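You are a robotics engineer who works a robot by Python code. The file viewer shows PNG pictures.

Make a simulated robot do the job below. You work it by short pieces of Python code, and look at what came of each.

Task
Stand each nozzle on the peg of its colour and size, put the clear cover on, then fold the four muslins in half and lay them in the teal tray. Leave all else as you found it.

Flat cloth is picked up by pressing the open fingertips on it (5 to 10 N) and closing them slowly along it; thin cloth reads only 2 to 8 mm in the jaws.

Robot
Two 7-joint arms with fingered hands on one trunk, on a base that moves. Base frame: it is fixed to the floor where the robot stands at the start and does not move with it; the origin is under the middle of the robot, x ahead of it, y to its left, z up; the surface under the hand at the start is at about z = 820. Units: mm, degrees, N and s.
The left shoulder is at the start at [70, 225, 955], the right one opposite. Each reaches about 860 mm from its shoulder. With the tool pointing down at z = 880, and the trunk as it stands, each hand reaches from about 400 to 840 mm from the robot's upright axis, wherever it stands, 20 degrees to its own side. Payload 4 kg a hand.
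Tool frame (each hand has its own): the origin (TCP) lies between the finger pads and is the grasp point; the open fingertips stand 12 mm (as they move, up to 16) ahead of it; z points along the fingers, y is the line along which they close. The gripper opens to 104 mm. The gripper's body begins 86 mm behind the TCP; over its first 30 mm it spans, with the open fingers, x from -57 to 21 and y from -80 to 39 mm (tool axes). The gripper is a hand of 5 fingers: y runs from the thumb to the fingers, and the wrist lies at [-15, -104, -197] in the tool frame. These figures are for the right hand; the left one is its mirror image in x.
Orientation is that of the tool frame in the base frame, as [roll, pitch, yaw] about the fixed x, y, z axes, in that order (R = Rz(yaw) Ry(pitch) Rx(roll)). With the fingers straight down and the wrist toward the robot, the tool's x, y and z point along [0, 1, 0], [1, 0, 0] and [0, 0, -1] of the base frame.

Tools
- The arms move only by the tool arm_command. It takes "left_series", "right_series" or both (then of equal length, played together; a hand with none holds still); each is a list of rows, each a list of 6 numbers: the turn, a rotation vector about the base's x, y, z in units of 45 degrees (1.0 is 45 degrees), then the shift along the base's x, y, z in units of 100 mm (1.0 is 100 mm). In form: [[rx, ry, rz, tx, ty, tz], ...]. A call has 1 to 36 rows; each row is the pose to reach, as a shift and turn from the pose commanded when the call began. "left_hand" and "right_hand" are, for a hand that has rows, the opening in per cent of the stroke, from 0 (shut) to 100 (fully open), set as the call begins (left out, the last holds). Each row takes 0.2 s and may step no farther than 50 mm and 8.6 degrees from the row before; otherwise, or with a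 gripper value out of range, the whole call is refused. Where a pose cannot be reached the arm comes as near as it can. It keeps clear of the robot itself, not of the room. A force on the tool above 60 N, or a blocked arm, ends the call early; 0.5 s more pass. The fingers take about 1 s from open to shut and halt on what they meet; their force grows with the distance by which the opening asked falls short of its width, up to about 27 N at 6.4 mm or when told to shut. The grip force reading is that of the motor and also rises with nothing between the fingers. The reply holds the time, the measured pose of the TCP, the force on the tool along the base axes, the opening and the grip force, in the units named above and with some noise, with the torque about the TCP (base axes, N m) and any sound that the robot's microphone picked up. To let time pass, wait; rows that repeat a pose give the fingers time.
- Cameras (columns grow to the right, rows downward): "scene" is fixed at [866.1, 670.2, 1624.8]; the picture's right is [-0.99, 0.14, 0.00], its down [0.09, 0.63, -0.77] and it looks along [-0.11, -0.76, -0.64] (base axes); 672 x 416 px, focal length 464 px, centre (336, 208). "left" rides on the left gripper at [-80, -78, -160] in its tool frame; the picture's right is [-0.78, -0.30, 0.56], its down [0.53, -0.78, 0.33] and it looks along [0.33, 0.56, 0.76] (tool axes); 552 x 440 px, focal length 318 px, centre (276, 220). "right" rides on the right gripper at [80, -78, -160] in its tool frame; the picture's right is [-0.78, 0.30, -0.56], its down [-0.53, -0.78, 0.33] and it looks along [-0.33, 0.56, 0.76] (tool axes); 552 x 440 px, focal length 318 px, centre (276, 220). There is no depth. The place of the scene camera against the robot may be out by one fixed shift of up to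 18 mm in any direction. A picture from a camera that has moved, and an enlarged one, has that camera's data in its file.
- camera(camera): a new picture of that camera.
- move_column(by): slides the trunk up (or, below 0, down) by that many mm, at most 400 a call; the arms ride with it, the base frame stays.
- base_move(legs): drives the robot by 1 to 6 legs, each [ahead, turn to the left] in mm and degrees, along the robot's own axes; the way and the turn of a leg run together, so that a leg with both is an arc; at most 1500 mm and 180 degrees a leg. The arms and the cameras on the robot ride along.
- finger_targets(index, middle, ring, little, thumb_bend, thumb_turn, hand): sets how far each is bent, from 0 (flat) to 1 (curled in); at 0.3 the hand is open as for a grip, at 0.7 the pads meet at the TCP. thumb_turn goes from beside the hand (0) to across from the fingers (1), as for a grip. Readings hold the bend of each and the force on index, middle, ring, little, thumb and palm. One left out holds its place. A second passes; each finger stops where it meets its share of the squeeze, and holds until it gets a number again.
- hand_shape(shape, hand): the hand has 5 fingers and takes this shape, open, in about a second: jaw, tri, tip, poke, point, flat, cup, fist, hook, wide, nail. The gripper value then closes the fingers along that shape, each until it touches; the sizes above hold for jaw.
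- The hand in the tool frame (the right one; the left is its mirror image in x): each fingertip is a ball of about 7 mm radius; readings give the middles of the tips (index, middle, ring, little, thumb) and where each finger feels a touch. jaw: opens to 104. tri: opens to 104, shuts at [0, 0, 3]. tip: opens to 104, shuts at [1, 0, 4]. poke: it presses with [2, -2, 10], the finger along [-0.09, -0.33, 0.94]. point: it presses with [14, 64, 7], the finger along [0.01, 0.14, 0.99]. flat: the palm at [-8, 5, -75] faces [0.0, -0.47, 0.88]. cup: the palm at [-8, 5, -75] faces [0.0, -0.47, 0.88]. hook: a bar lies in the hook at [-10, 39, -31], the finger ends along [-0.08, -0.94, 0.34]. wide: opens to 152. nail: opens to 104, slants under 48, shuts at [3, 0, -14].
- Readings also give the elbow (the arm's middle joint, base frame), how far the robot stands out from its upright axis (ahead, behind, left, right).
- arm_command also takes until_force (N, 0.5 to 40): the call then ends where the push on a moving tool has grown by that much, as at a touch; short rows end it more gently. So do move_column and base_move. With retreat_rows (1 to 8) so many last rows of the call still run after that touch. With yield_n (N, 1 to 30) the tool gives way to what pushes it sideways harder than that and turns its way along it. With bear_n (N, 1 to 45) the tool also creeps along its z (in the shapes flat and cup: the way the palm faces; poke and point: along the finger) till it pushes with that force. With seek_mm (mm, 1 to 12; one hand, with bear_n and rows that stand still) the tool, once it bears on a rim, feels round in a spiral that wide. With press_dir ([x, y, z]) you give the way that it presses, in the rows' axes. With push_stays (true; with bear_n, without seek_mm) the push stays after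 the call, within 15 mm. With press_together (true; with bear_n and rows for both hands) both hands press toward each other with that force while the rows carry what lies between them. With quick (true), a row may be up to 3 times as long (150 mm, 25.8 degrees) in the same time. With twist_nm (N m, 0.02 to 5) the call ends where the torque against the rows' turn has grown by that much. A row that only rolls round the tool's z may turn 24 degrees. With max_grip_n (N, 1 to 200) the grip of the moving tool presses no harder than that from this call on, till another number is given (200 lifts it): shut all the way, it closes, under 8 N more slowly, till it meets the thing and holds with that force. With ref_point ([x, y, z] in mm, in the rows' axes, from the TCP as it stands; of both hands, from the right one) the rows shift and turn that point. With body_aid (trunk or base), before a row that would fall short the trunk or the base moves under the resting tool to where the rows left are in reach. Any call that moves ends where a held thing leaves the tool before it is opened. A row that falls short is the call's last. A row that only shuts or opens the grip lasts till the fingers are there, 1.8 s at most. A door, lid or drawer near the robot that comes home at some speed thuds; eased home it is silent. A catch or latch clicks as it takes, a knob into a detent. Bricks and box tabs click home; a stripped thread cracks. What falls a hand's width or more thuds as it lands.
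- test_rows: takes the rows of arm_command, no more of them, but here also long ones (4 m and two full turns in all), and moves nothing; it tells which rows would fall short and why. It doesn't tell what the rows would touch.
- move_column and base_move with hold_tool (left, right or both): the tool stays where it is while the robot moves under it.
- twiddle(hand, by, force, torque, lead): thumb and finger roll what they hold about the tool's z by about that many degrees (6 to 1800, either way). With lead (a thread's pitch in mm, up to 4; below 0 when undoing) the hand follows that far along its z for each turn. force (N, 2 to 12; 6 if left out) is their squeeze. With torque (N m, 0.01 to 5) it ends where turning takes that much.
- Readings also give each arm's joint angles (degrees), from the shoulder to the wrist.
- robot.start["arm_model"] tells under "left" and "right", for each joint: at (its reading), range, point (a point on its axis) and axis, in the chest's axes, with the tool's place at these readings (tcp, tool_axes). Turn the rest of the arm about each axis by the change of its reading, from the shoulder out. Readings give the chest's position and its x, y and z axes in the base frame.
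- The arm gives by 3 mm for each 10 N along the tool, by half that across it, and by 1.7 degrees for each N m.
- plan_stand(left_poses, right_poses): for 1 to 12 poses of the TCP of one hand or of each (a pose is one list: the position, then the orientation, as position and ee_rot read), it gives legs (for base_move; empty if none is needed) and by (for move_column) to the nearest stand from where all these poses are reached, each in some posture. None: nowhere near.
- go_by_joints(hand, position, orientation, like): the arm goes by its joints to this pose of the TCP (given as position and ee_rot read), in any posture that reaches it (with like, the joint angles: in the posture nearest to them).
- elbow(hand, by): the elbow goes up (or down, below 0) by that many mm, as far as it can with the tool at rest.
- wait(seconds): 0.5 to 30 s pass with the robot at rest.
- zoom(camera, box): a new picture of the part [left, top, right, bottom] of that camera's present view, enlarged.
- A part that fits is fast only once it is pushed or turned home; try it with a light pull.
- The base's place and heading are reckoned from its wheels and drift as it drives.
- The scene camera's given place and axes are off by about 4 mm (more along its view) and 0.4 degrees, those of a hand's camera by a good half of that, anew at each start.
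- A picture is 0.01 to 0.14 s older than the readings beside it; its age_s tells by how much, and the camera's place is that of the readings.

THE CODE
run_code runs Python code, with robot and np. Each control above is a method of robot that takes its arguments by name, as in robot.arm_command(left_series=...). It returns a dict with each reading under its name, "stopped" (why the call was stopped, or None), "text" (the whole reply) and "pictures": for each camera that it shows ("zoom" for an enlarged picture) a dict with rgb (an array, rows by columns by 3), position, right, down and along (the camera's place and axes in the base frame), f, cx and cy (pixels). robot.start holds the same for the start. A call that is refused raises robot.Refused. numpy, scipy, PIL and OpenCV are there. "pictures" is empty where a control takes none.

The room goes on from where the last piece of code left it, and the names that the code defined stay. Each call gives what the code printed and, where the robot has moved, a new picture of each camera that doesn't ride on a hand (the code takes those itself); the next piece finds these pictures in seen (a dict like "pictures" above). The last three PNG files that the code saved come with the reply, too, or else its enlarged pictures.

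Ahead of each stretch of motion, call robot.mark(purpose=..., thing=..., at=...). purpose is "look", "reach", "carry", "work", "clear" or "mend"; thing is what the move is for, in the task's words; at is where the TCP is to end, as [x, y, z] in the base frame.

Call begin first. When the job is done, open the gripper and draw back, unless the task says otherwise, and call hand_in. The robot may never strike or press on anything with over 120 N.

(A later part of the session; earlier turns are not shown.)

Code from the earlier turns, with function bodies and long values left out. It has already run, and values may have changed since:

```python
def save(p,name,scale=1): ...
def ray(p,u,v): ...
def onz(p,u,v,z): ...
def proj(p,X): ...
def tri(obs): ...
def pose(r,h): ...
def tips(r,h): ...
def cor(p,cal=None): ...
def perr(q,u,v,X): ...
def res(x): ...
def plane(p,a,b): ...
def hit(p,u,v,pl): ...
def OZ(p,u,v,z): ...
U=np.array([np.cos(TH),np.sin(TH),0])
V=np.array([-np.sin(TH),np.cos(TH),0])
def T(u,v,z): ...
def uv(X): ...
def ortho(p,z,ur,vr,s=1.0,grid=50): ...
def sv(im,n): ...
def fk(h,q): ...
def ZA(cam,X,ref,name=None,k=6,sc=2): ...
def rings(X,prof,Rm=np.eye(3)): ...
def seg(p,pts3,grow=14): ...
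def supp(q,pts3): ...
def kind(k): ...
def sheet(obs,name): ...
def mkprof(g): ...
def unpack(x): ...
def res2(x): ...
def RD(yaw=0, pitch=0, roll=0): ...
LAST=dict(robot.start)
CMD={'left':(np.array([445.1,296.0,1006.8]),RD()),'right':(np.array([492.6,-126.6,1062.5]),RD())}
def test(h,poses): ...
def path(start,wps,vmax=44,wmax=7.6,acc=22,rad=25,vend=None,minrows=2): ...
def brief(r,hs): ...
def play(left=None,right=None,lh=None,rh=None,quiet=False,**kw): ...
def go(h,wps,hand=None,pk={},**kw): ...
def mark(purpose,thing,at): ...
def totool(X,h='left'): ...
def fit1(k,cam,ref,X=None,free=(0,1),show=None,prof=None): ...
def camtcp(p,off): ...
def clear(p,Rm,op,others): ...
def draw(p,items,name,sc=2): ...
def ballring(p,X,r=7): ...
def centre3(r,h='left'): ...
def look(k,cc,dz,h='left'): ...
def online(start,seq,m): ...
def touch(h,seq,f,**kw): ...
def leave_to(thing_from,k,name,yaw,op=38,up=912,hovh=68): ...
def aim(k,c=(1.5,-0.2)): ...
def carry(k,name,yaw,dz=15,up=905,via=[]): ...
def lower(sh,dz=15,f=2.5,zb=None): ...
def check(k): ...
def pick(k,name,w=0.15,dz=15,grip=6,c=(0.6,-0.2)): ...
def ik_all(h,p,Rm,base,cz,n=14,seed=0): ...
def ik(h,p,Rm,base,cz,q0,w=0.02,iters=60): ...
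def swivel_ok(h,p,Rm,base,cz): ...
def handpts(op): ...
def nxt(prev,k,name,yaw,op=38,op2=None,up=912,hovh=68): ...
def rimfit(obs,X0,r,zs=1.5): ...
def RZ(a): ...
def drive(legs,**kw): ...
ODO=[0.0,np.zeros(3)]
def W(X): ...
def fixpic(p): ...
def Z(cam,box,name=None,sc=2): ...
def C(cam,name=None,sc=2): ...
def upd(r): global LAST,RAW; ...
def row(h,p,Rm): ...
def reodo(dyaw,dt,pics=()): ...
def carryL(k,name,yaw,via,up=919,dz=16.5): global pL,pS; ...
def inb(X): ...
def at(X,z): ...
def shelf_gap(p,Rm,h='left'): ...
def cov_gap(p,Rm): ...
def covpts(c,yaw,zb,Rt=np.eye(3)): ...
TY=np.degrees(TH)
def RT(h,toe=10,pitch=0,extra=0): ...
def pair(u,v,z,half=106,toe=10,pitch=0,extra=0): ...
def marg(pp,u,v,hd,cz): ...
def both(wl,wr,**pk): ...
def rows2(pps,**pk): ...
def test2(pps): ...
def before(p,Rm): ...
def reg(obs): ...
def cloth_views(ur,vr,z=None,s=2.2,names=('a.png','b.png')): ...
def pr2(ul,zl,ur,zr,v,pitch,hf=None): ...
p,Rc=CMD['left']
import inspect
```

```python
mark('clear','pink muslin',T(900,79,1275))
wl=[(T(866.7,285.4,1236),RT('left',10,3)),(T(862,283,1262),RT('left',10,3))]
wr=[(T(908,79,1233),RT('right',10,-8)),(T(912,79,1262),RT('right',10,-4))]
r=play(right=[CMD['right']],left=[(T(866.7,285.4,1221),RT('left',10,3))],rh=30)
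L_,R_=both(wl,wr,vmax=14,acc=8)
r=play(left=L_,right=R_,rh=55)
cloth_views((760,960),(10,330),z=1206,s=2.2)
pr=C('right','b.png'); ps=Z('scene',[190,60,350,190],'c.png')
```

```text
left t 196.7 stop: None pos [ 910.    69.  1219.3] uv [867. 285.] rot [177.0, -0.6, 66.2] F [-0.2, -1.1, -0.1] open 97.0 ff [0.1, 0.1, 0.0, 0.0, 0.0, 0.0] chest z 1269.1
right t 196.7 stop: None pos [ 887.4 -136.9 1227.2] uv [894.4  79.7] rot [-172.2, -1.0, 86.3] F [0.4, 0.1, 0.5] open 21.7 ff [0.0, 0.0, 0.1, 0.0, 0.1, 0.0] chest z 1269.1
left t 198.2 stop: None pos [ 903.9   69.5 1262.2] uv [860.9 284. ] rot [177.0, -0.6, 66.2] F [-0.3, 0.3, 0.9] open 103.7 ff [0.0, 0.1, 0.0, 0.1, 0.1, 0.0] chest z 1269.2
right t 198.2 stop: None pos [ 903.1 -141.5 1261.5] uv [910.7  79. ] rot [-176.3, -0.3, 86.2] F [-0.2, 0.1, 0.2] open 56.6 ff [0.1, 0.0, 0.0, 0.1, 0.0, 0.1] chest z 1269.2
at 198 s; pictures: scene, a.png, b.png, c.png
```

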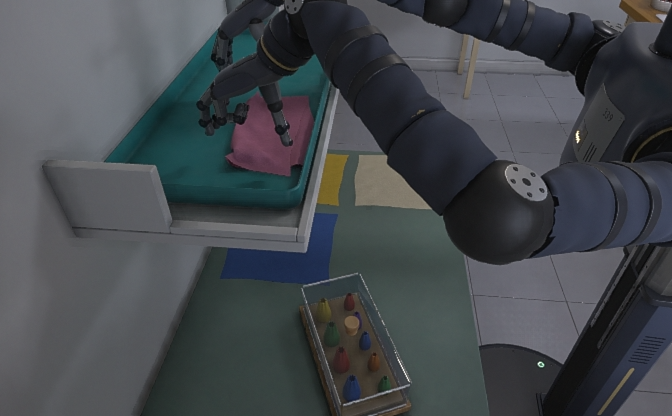

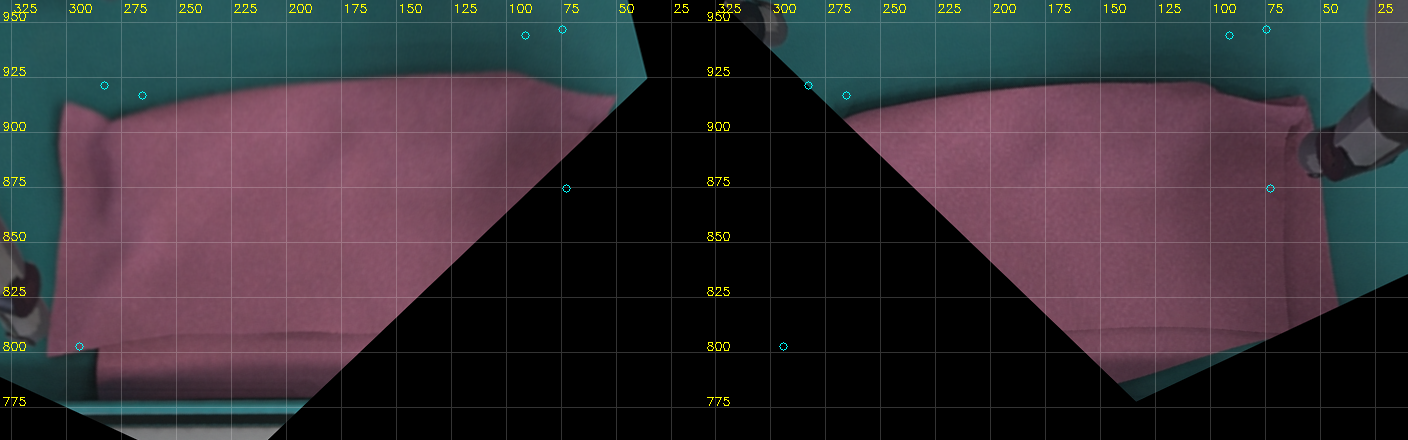

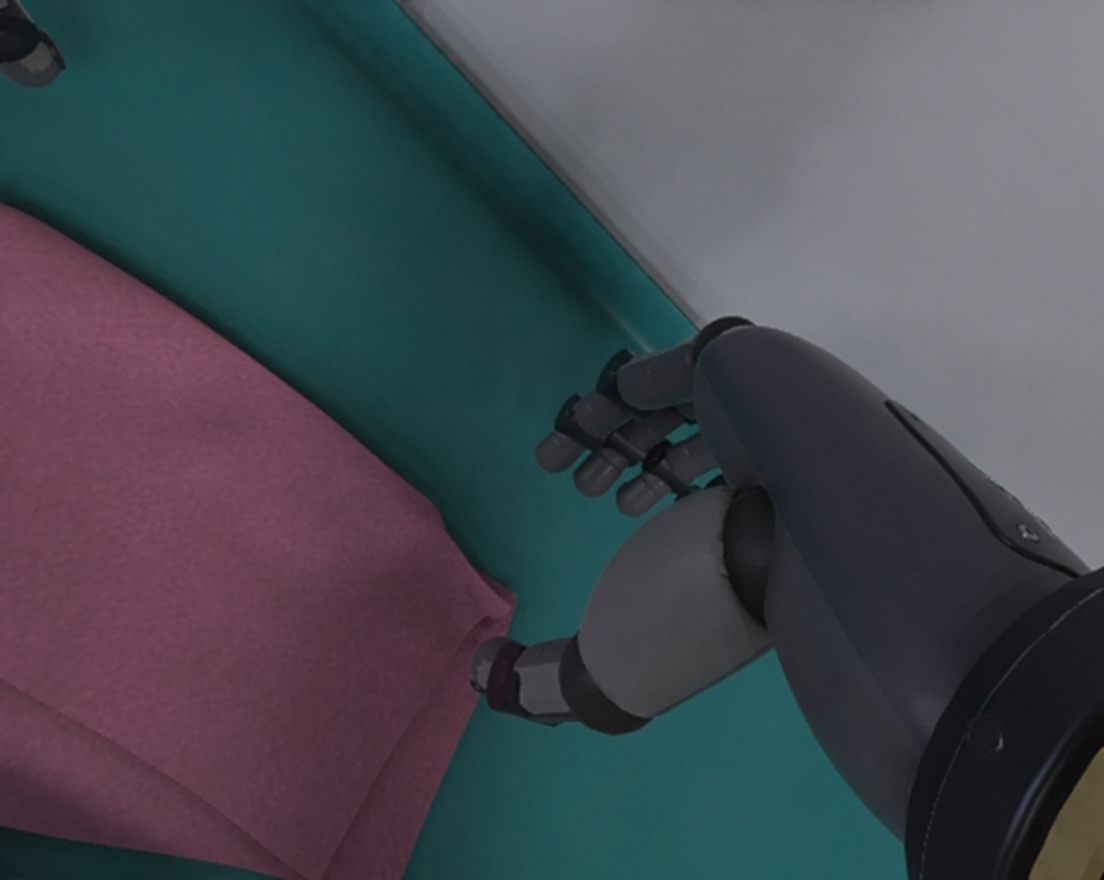

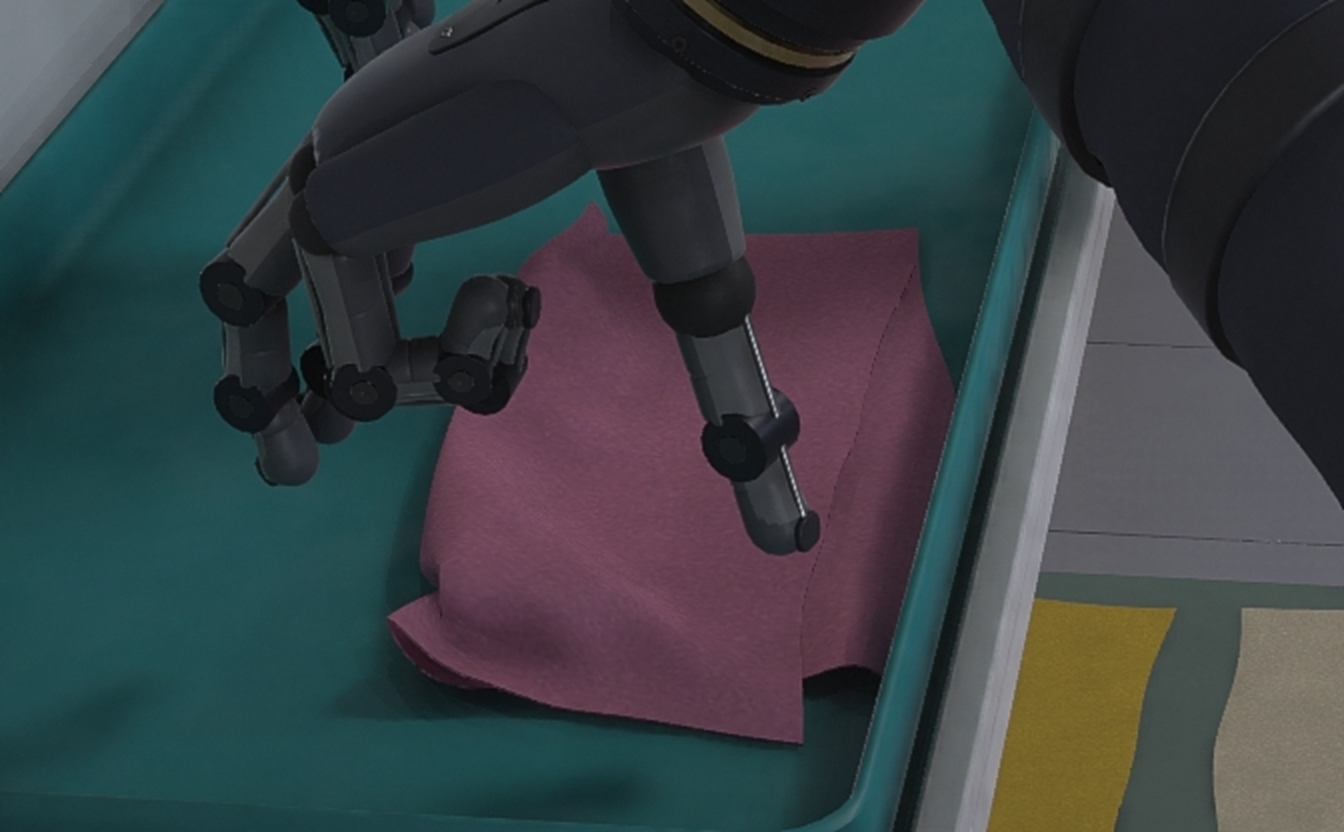

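```python
Rr=RT('right',10,14); th=np.array([0,-60,2.])
def thp(u,v,z,R=Rr): return (T(u,v,z)-R@th,R)
print(uv(thp(820,78,1213)[0]))
mark('mend','pink muslin',thp(817,54,1213)[0])
r=go('right',[thp(822,78,1240),thp(820,78,1217)],hand=100,pk=dict(vmax=22,acc=12))
print(uv(tips(LAST,'right')))
r=play(right=[CMD['right']]*4,bear_n=2,press_dir=[0,0,-1])
print(uv(tips(LAST,'right')))
cloth_views((760,960),(10,330),z=1206,s=2.2)
pr=C('right','b.png')
```

```text
[ 876.8   88.4 1229.2]
right t 199.9 stop: None pos [ 872.7 -124.3 1233.6] uv [877.1  88.4] rot [166.2, 2.9, 86.0] F [-0.7, 0.4, -0.1] open 98.3 ff [0.1, 0.1, 0.0, 0.0, 0.1, 0.0] chest z 1271.2
[[ 932.3  104.4 1243.6]
 [ 936.5   88.6 1244.2]
 [ 937.6   71.7 1248.8]
 [ 931.5   55.6 1264.8]
 [ 821.5   77.9 1218.8]]
right t 201.1 stop: None pos [ 874.5 -123.5 1229. ] uv [878.6  89.6] rot [166.2, 2.9, 86.0] F [0.1, 0.7, 0.2] open 98.3 ff [0.1, 0.1, 0.0, 0.0, 0.1, 0.0] chest z 1271.2
[[ 933.9  105.6 1239. ]
 [ 938.1   89.8 1239.6]
 [ 939.2   72.9 1244.2]
 [ 933.1   56.9 1260.2]
 [ 823.1   79.1 1214.2]]
at 201 s; pictures: scene, a.png, b.png
```

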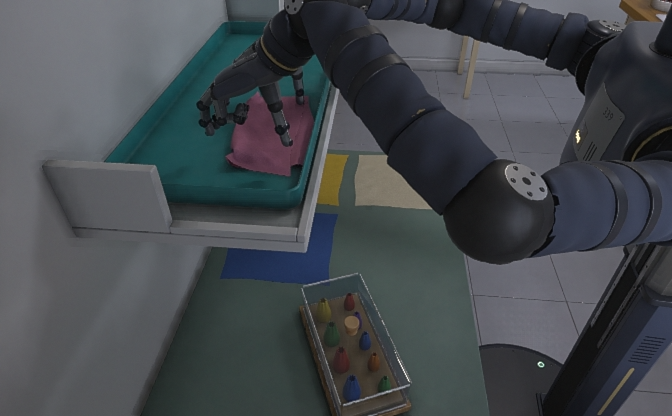

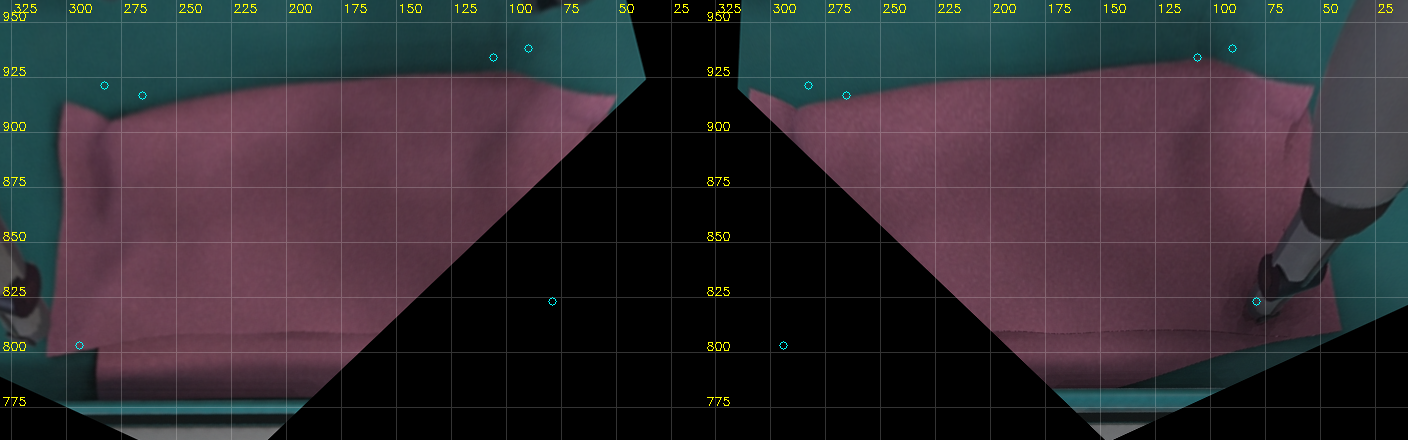

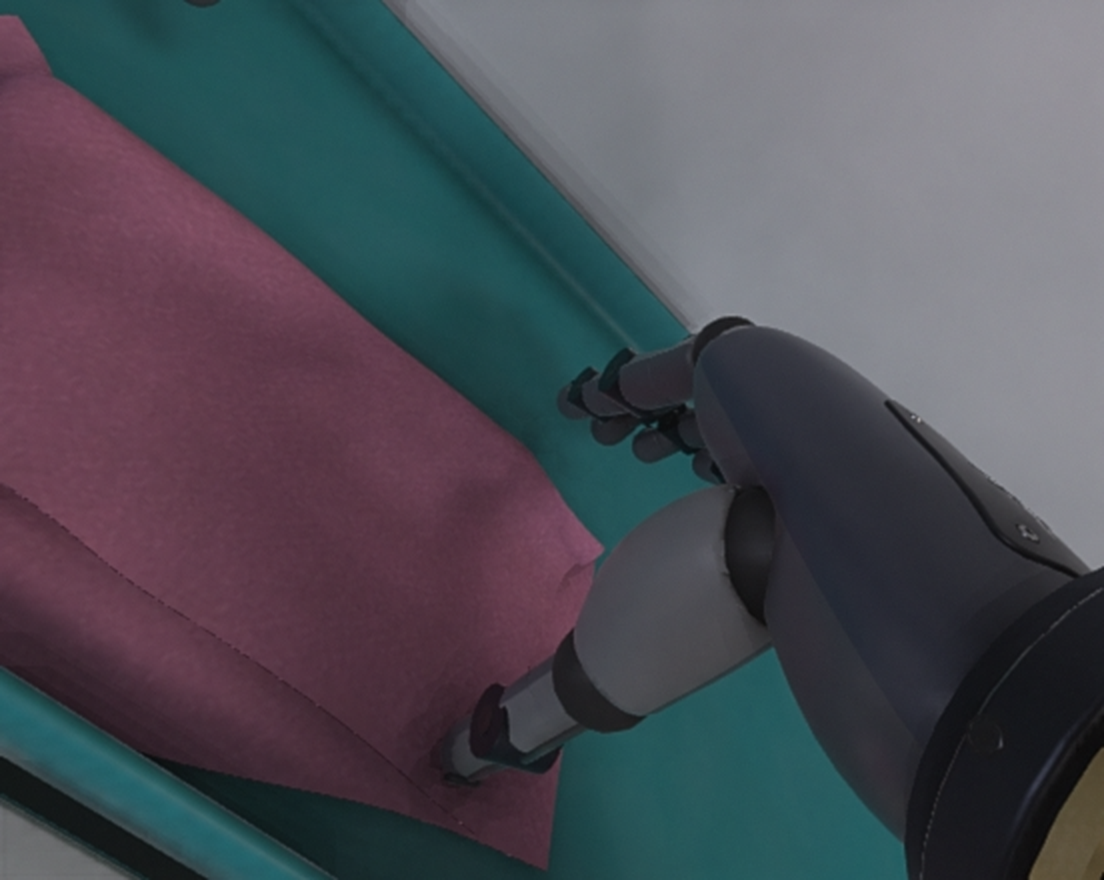

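```python
p0,R0_=CMD['right']
seq=[(p0,R0_)]*3+[(p0+(-1*U-4*V)*k,R0_) for k in (1,2,3)]
r=play(right=seq,bear_n=2,press_dir=[0,0,-1])
print(uv(tips(LAST,'right'))[4])
cloth_views((760,960),(10,330),z=1206,s=2.2)
pr=C('right','b.png')
```

```text
right t 202.7 stop: None pos [ 866.6 -133.8 1228.2] uv [873.4  77.7] rot [166.4, 2.9, 86.0] F [0.0, 0.0, 2.8] open 98.3 ff [0.0, 0.1, 0.1, 0.0, 0.1, 0.0] chest z 1271.2
[ 817.8   67.2 1213.6]
at 203 s; pictures: scene, a.png, b.png
```

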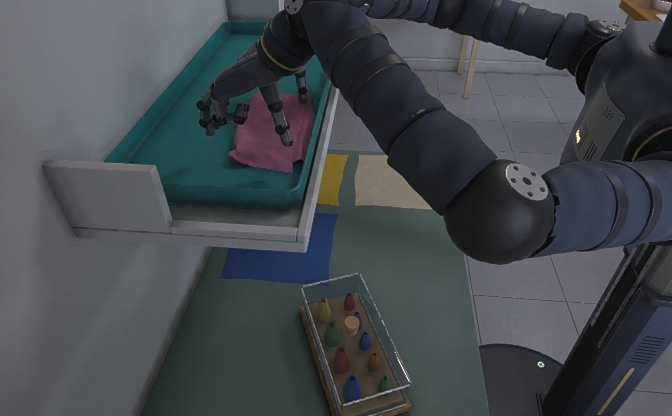

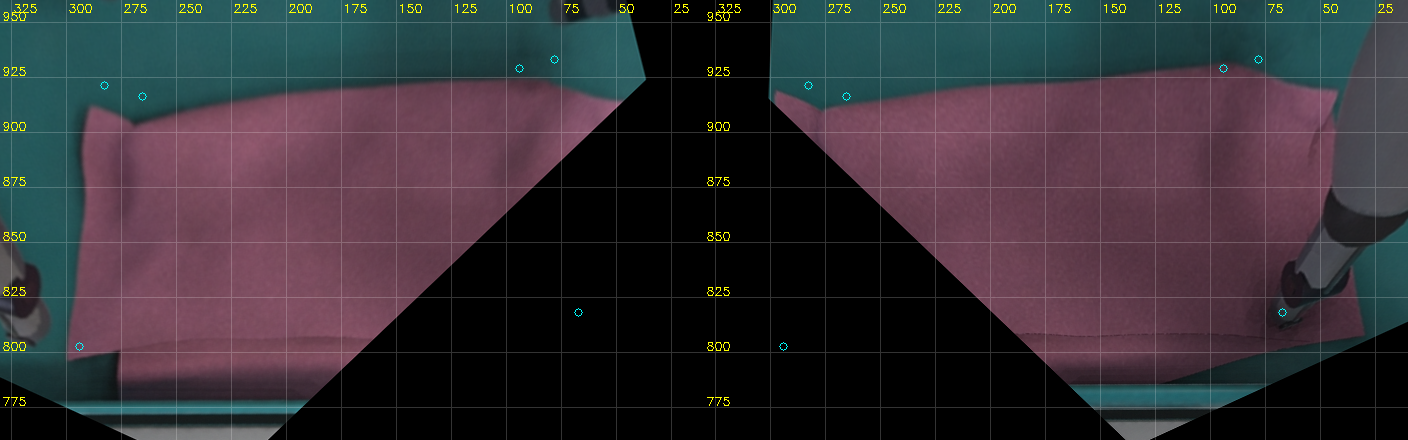

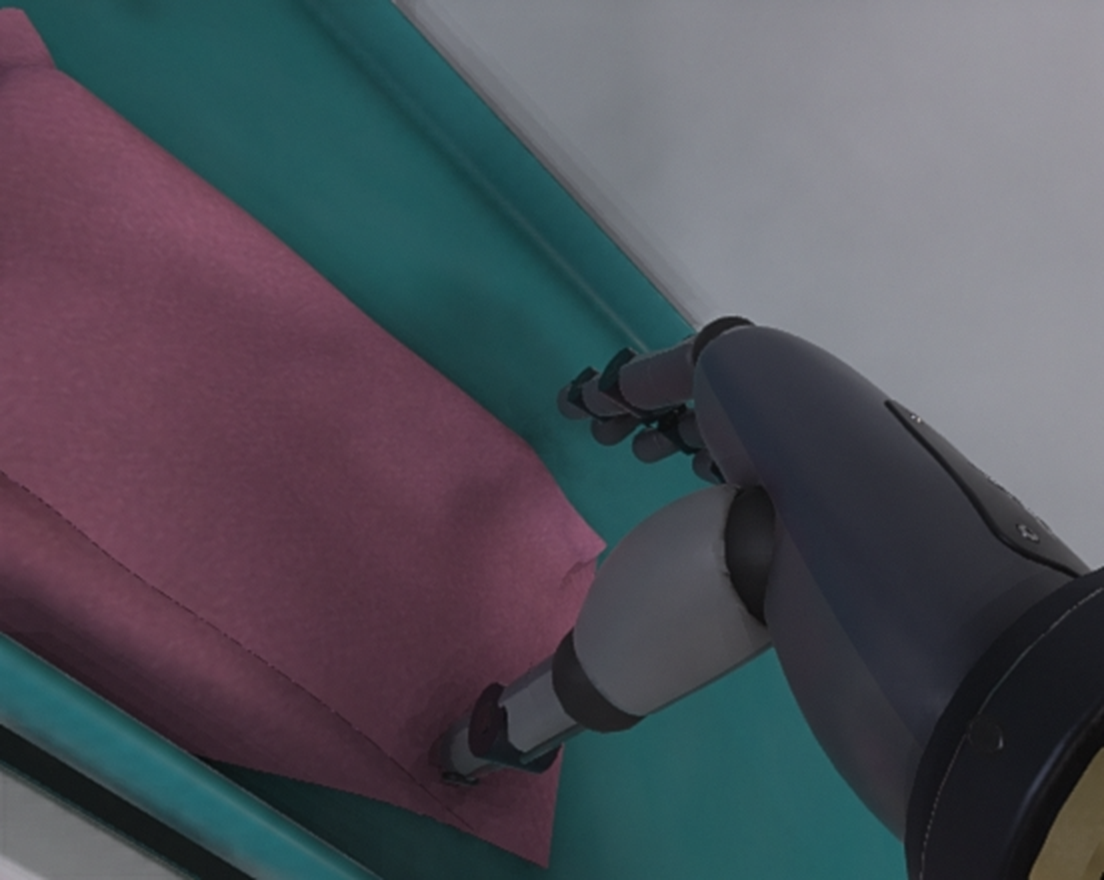

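```python
def camp(h,p,R): return p+R@np.array([-80 if h=='left' else 80,-78,-160.])
for toe in (10,20,30):
    Rl=RT('left',toe,14); pL=thp(789,262,1212,Rl)
    print(toe,uv(pL[0]),uv(camp('left',*pL)),uv(camp('right',*CMD['right'])),np.linalg.norm(camp('left',*pL)-camp('right',*CMD['right'])))
    print(uv(pL[0]+np.array(LAST['left_fingertips'])@Rl.T).round())
pz=ZA('left',T(790,270,1206),C('left'),'b.png',k=3)
ps=Z('scene',[250,110,340,190],'c.png')
```

```text
10 [ 845.8  251.6 1228.2] [ 719.1  186.3 1361.5] [ 746.8  143.8 1361.1] 50.72743184502591
[[ 900.  233. 1239.]
 [ 905.  250. 1238.]
 [ 829.  278. 1282.]
 [ 828.  289. 1288.]
 [ 790.  262. 1211.]]
20 [ 843.2  241.5 1227.6] [ 706.8  193.  1358.5] [ 746.8  143.8 1361.1] 63.39788337568253
[[ 894.  214. 1237.]
 [ 902.  230. 1237.]
 [ 831.  268. 1283.]
 [ 831.  279. 1288.]
 [ 790.  262. 1211.]]
30 [ 838.9  232.  1226.5] [ 695.9  201.7 1355.7] [ 746.8  143.8 1361.1] 77.29228842669555
[[ 884.  196. 1235.]
 [ 894.  210. 1235.]
 [ 831.  258. 1283.]
 [ 833.  268. 1289.]
 [ 790.  261. 1211.]]
at 203 s; pictures: b.png, c.png
```

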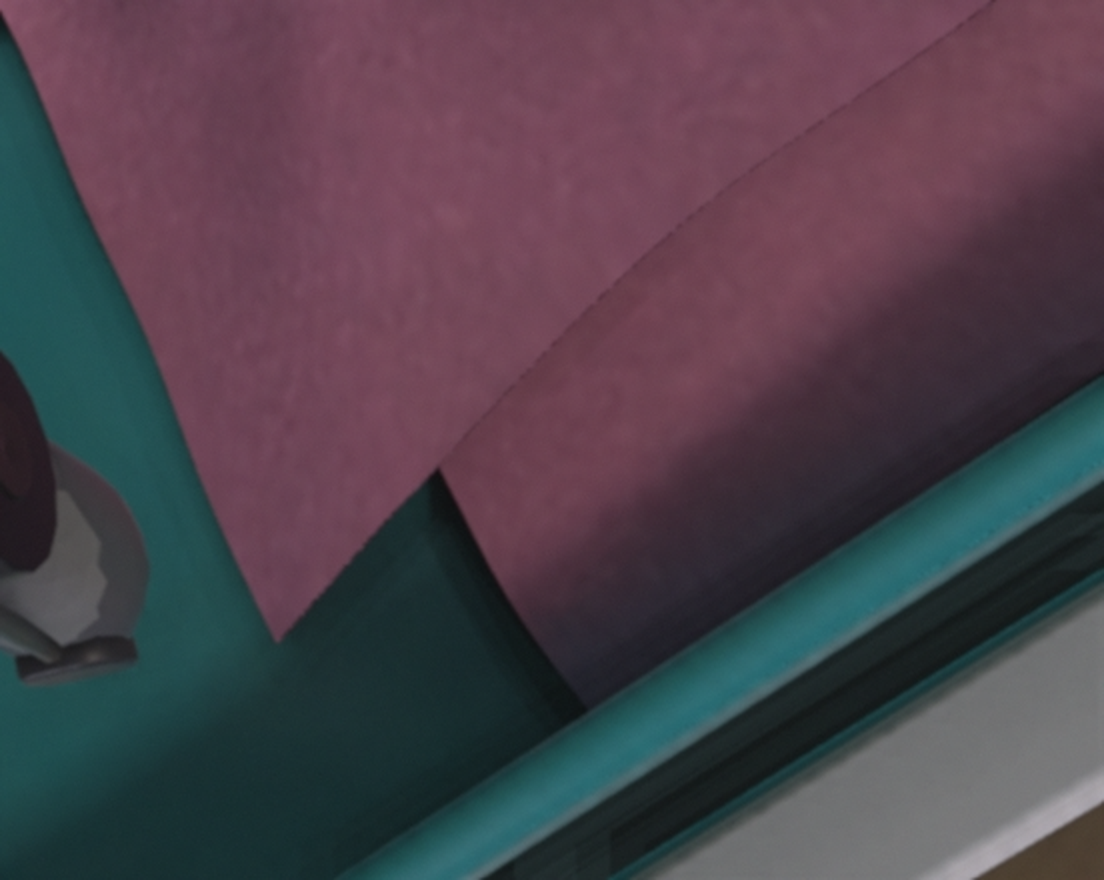

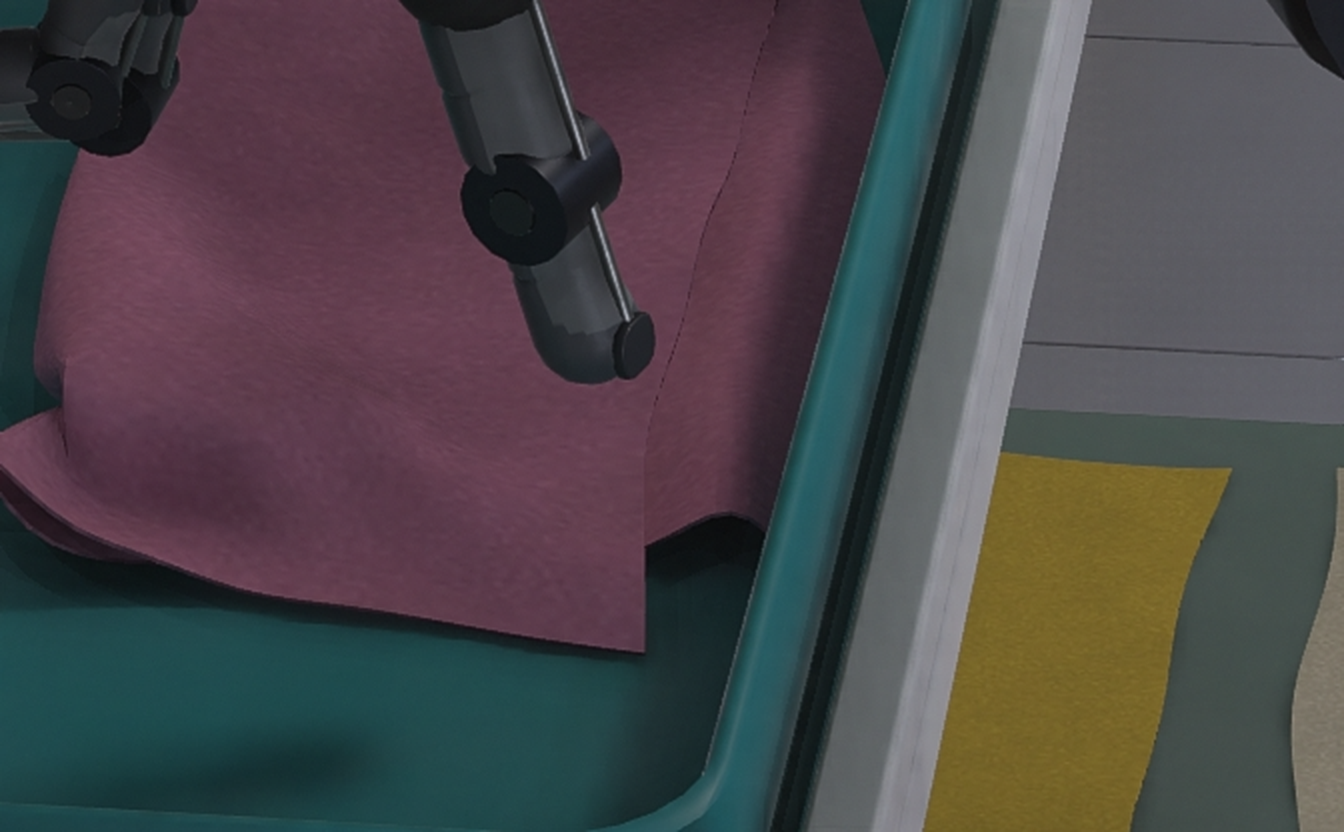

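```python
Rl=RT('left',22,14)
mark('mend','pink muslin',thp(792,284,1212,Rl)[0])
r=go('left',[thp(793,264,1244,Rl),thp(791,260,1216,Rl)],pk=dict(vmax=20,acc=12))
print(uv(tips(LAST,'left'))[4], LAST['right_ft_force'])
p0,R0_=CMD['left']
seq=[(p0,R0_)]*4+[(p0+(0.7*U+4*V)*k,R0_) for k in (1,2,3)]
r=play(left=seq,bear_n=3.5,press_dir=[0,0,-1])
print(uv(tips(LAST,'left'))[4], LAST['right_ft_force'],LAST['right_finger forces'])
cloth_views((760,960),(10,330),z=1206,s=2.2)
pr=C('right','b.png');ps=Z('scene',[220,80,340,190],'c.png')
```

```text
left t 204.4 stop: None pos [ 877.    30.  1230.8] uv [844.3 239.2] rot [166.8, -5.3, 54.9] F [0.3, 0.0, 0.0] open 103.7 ff [0.0, 0.0, 0.0, 0.0, 0.0, 0.0] chest z 1266.1
[ 791.5  261.1 1214.6] [0.7, 0.1, 2.7]
left t 206.3 stop: None pos [ 879.6   40.5 1226.9] uv [844.3 250. ] rot [167.1, -5.0, 55.0] F [0.2, -1.7, 2.6] open 103.7 ff [0.0, 0.0, 0.1, 0.0, 0.3, 0.0] chest z 1266.1
[ 790.7  271.5 1211.5] [0.3, -0.6, 2.8] [0.1, 0.0, 0.0, 0.1, 0.0, 0.0]
at 208 s; pictures: scene, a.png, b.png, c.png
```

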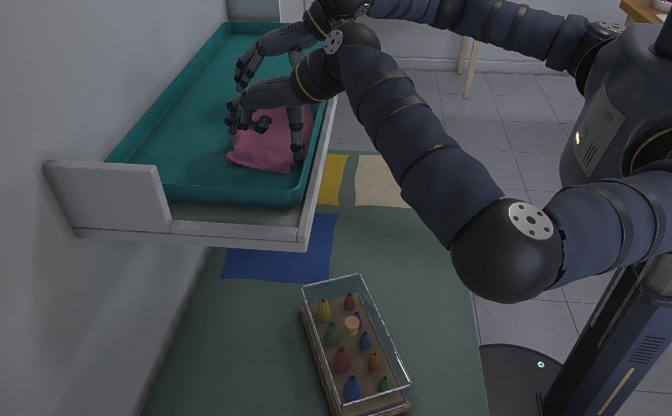

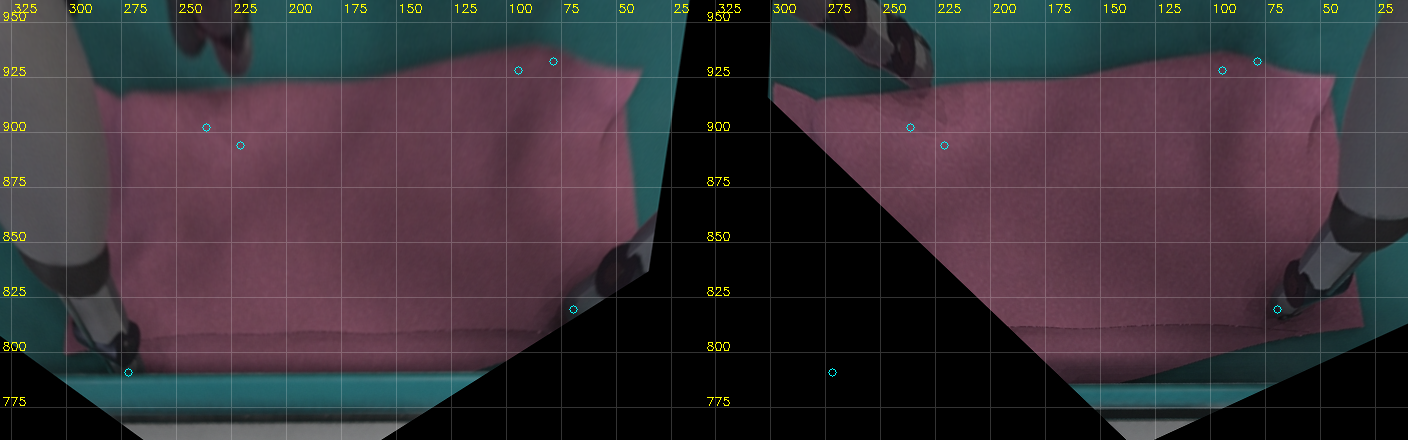

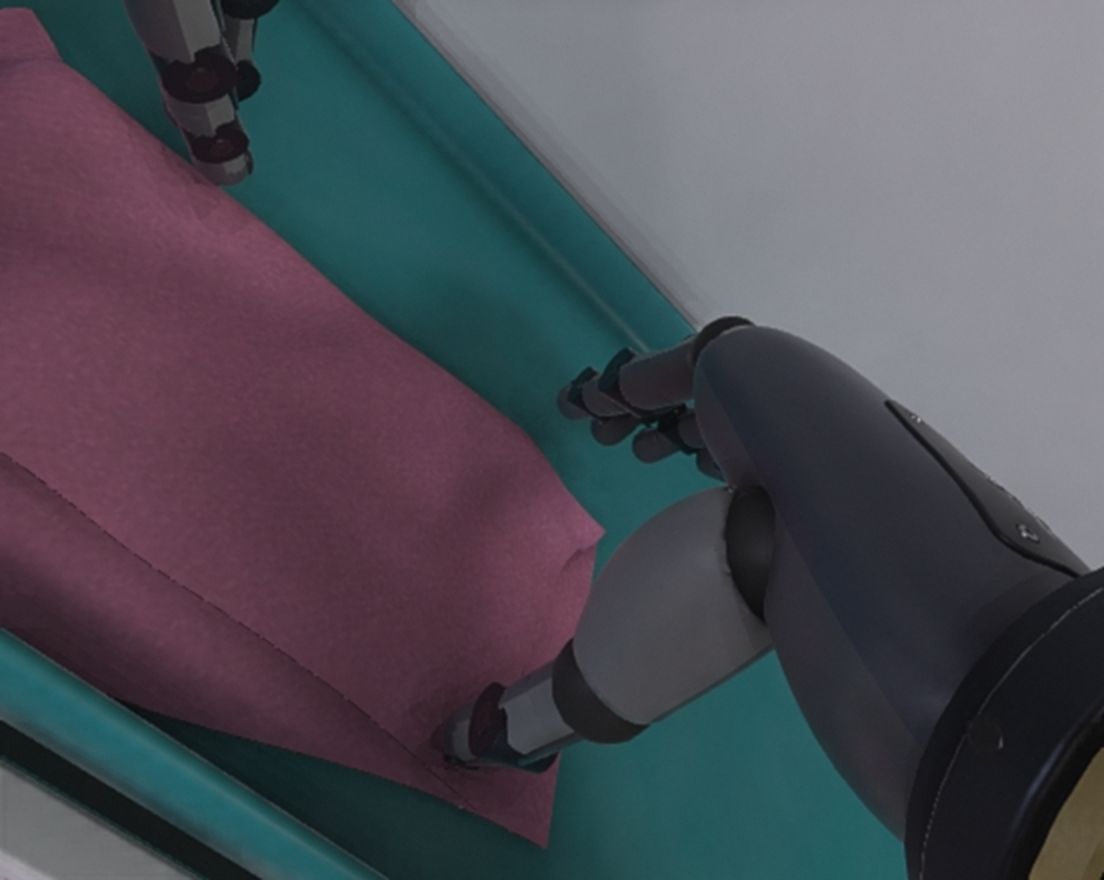

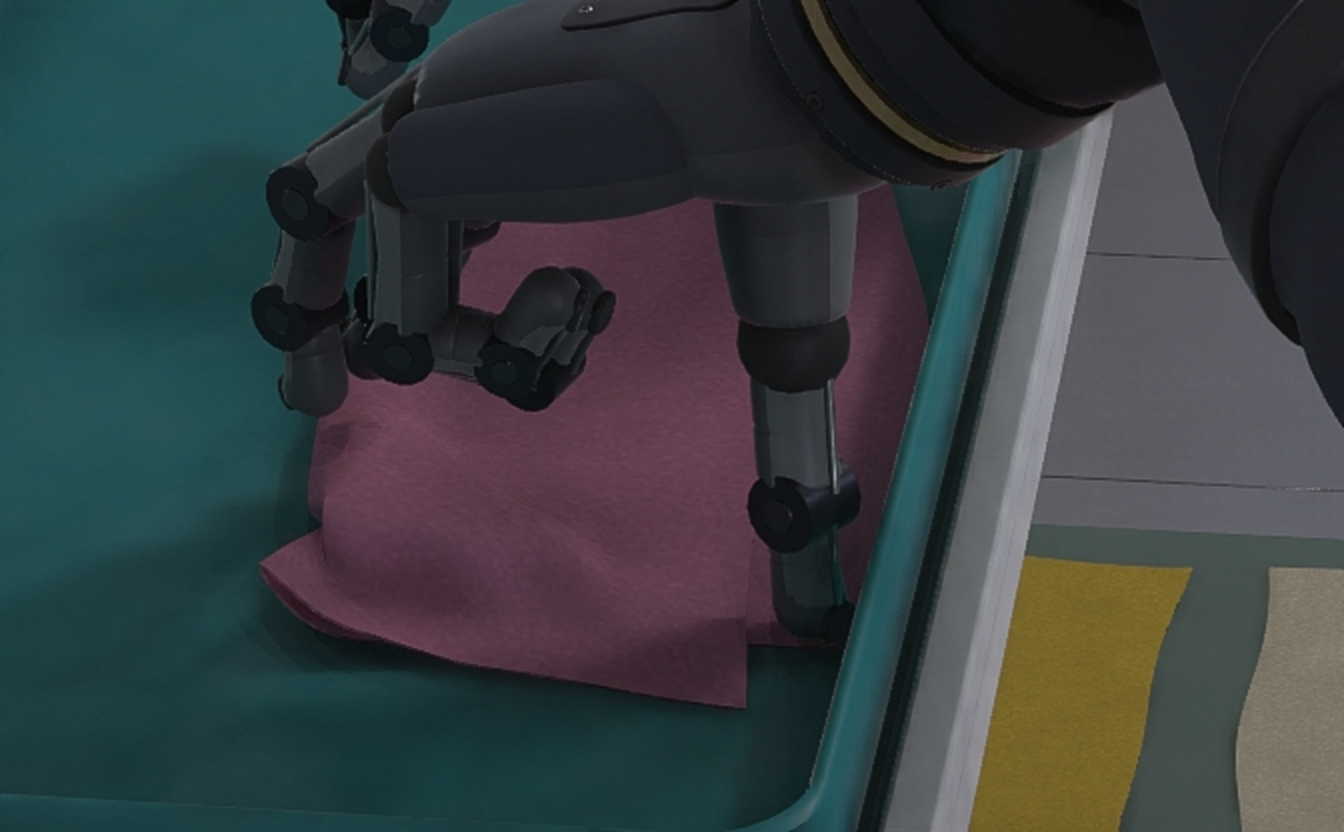

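```python
p1,R1=CMD['right']
r=play(right=[(p1+[0,0,0.7],R1)]*2)
print(LAST['right_ft_force'],LAST['left_ft_force'])
p0,R0_=CMD['left']
seq=[(p0,R0_)]*1+[(p0+(1.0*U+4*V)*k,R0_) for k in (1,2,3)]
r=play(left=seq,bear_n=4,press_dir=[0,0,-1])
print(uv(tips(LAST,'left'))[4], LAST['right_ft_force'],LAST['right_finger forces'])
cloth_views((760,960),(10,330),z=1206,s=2.2)
pr=C('right','b.png');ps=Z('scene',[220,80,340,190],'c.png')
```

```text
right t 211.6 stop: None pos [ 867.  -135.1 1228.2] uv [874.1  76.5] rot [166.3, 2.9, 86.0] F [0.3, 0.8, 1.7] open 93.8 ff [0.0, 0.0, 0.1, 0.0, 0.0, 0.0] chest z 1266.1
[0.3, 0.8, 1.7] [0.5, 0.4, 3.1]
left t 212.9 stop: None pos [ 885.8   49.4 1226.8] uv [848.2 260.2] rot [167.1, -5.0, 55.0] F [-1.2, -2.1, 2.2] open 93.5 ff [0.1, 0.1, 0.0, 0.1, 1.0, 0.0] chest z 1266.1
[ 798.   277.1 1212.8] [0.1, 0.3, 1.2] [0.0, 0.0, 0.0, 0.0, 0.0, 0.0]
at 214 s; pictures: scene, a.png, b.png, c.png
```

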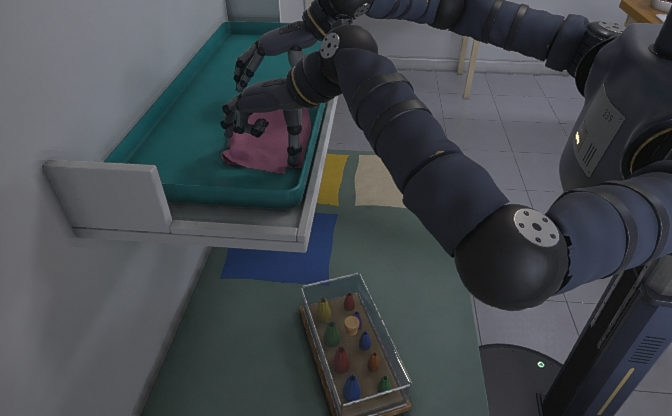

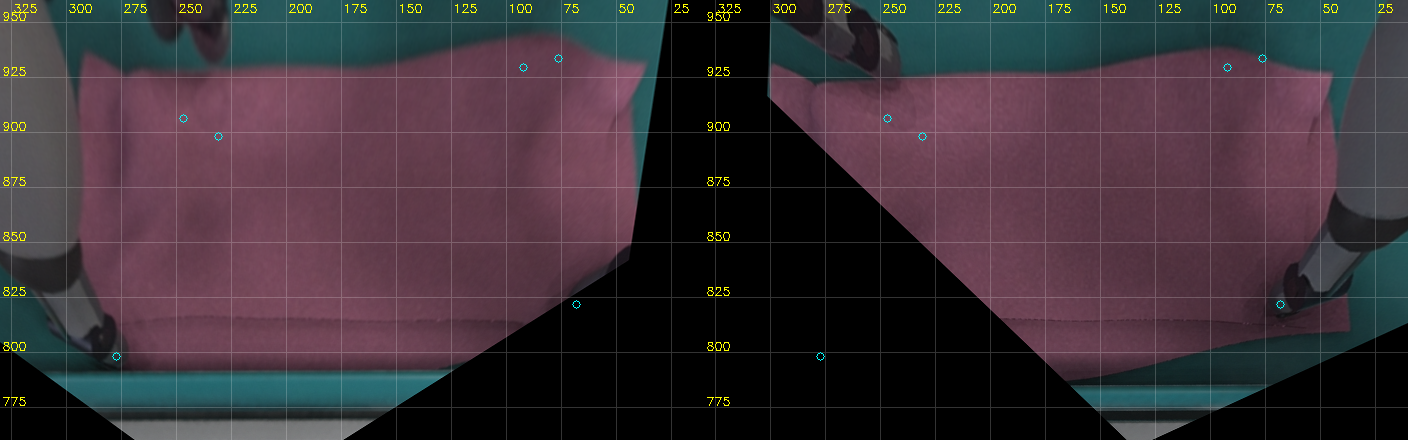

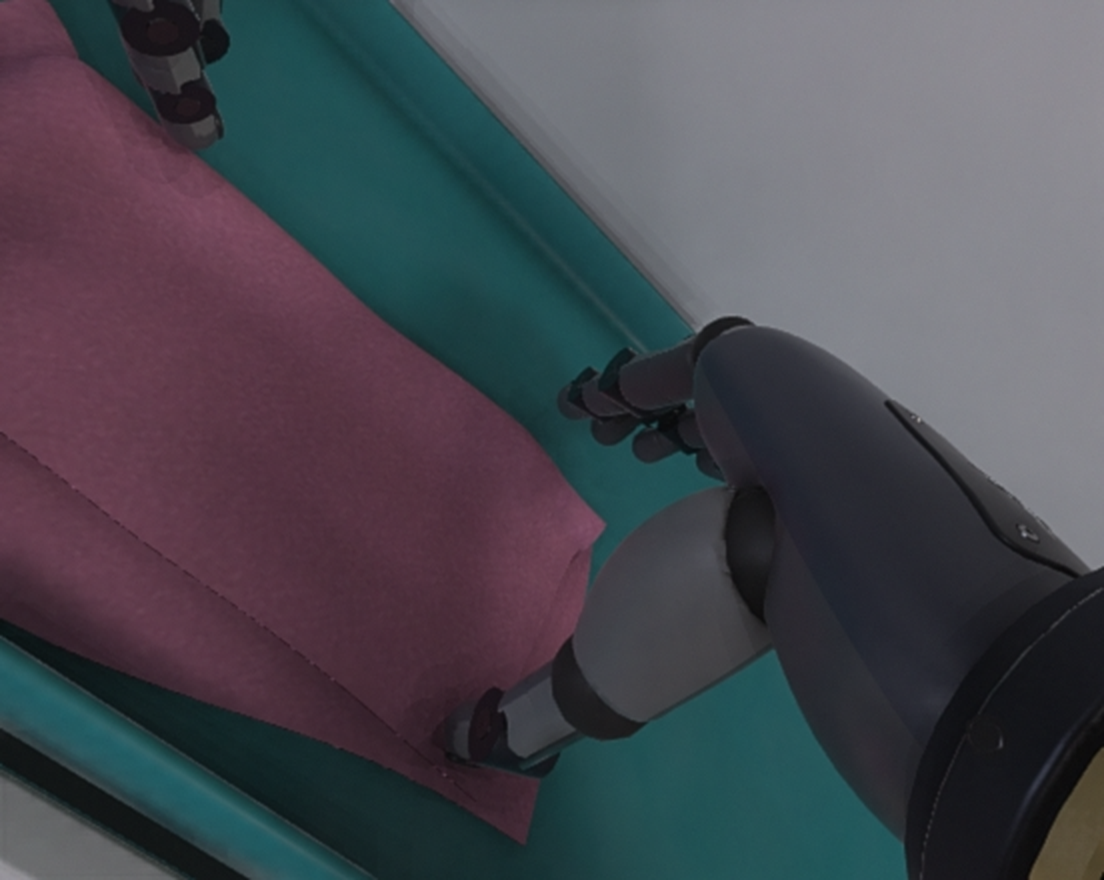

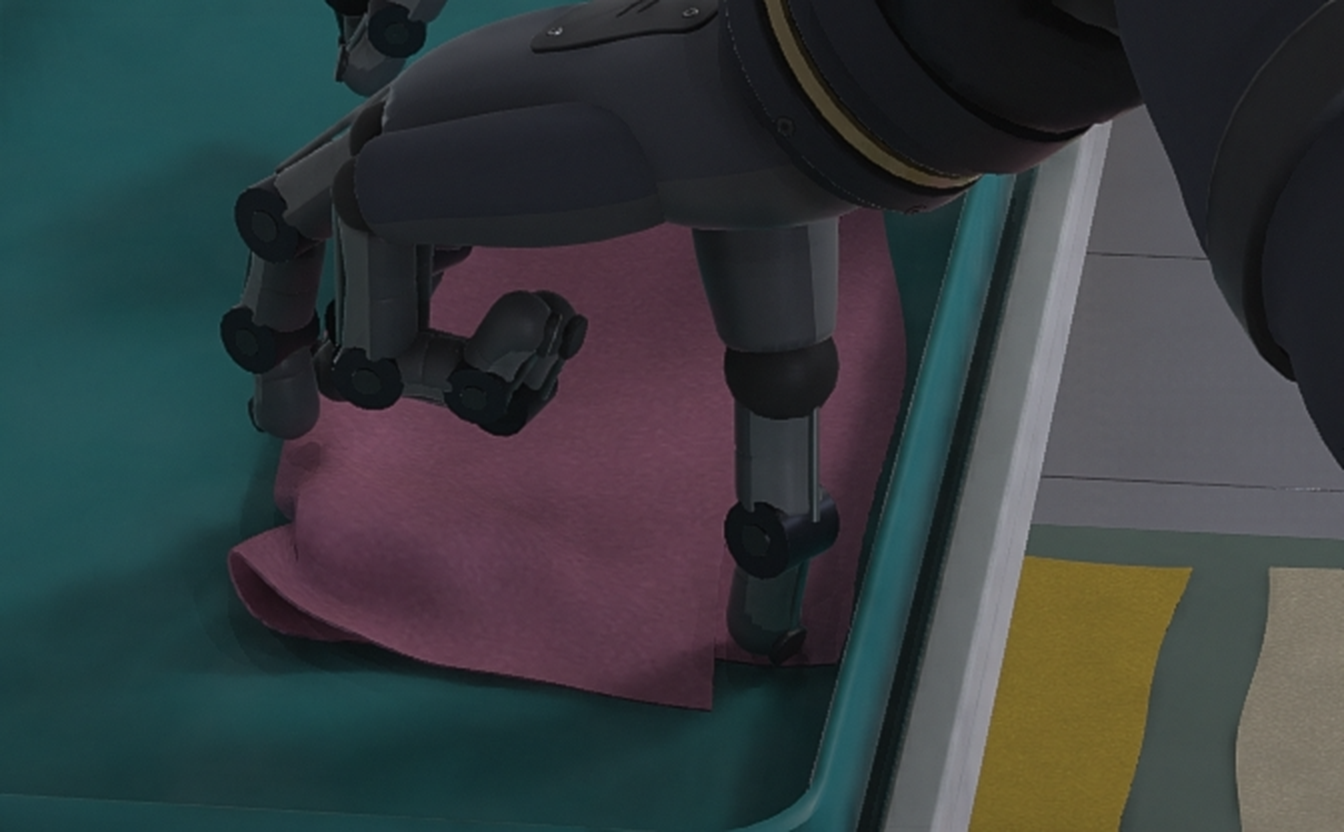

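```python
p0,R0_=CMD['left']
seq=[(p0+(0.3*U+4*V)*k,R0_) for k in (1,2,3,4)]
r=play(left=seq,bear_n=4,press_dir=[0,0,-1])
print(uv(tips(LAST,'left'))[4], LAST['right_ft_force'],LAST['right_finger forces'])
cloth_views((760,960),(10,330),z=1206,s=2.2)
pr=C('right','b.png');ps=Z('scene',[220,80,340,190],'c.png')
```

```text
left t 217.1 stop: None pos [ 890.    65.7 1227.4] uv [848.3 277. ] rot [167.0, -5.2, 55.1] F [-0.3, -2.1, 4.7] open 93.5 ff [0.0, 0.0, 0.0, 0.1, 1.7, 0.0] chest z 1268.1
[ 799.9  294.5 1213.8] [0.2, 0.7, 1.0] [0.0, 0.1, 0.1, 0.0, 0.1, 0.0]
at 218 s; pictures: scene, a.png, b.png, c.png
```

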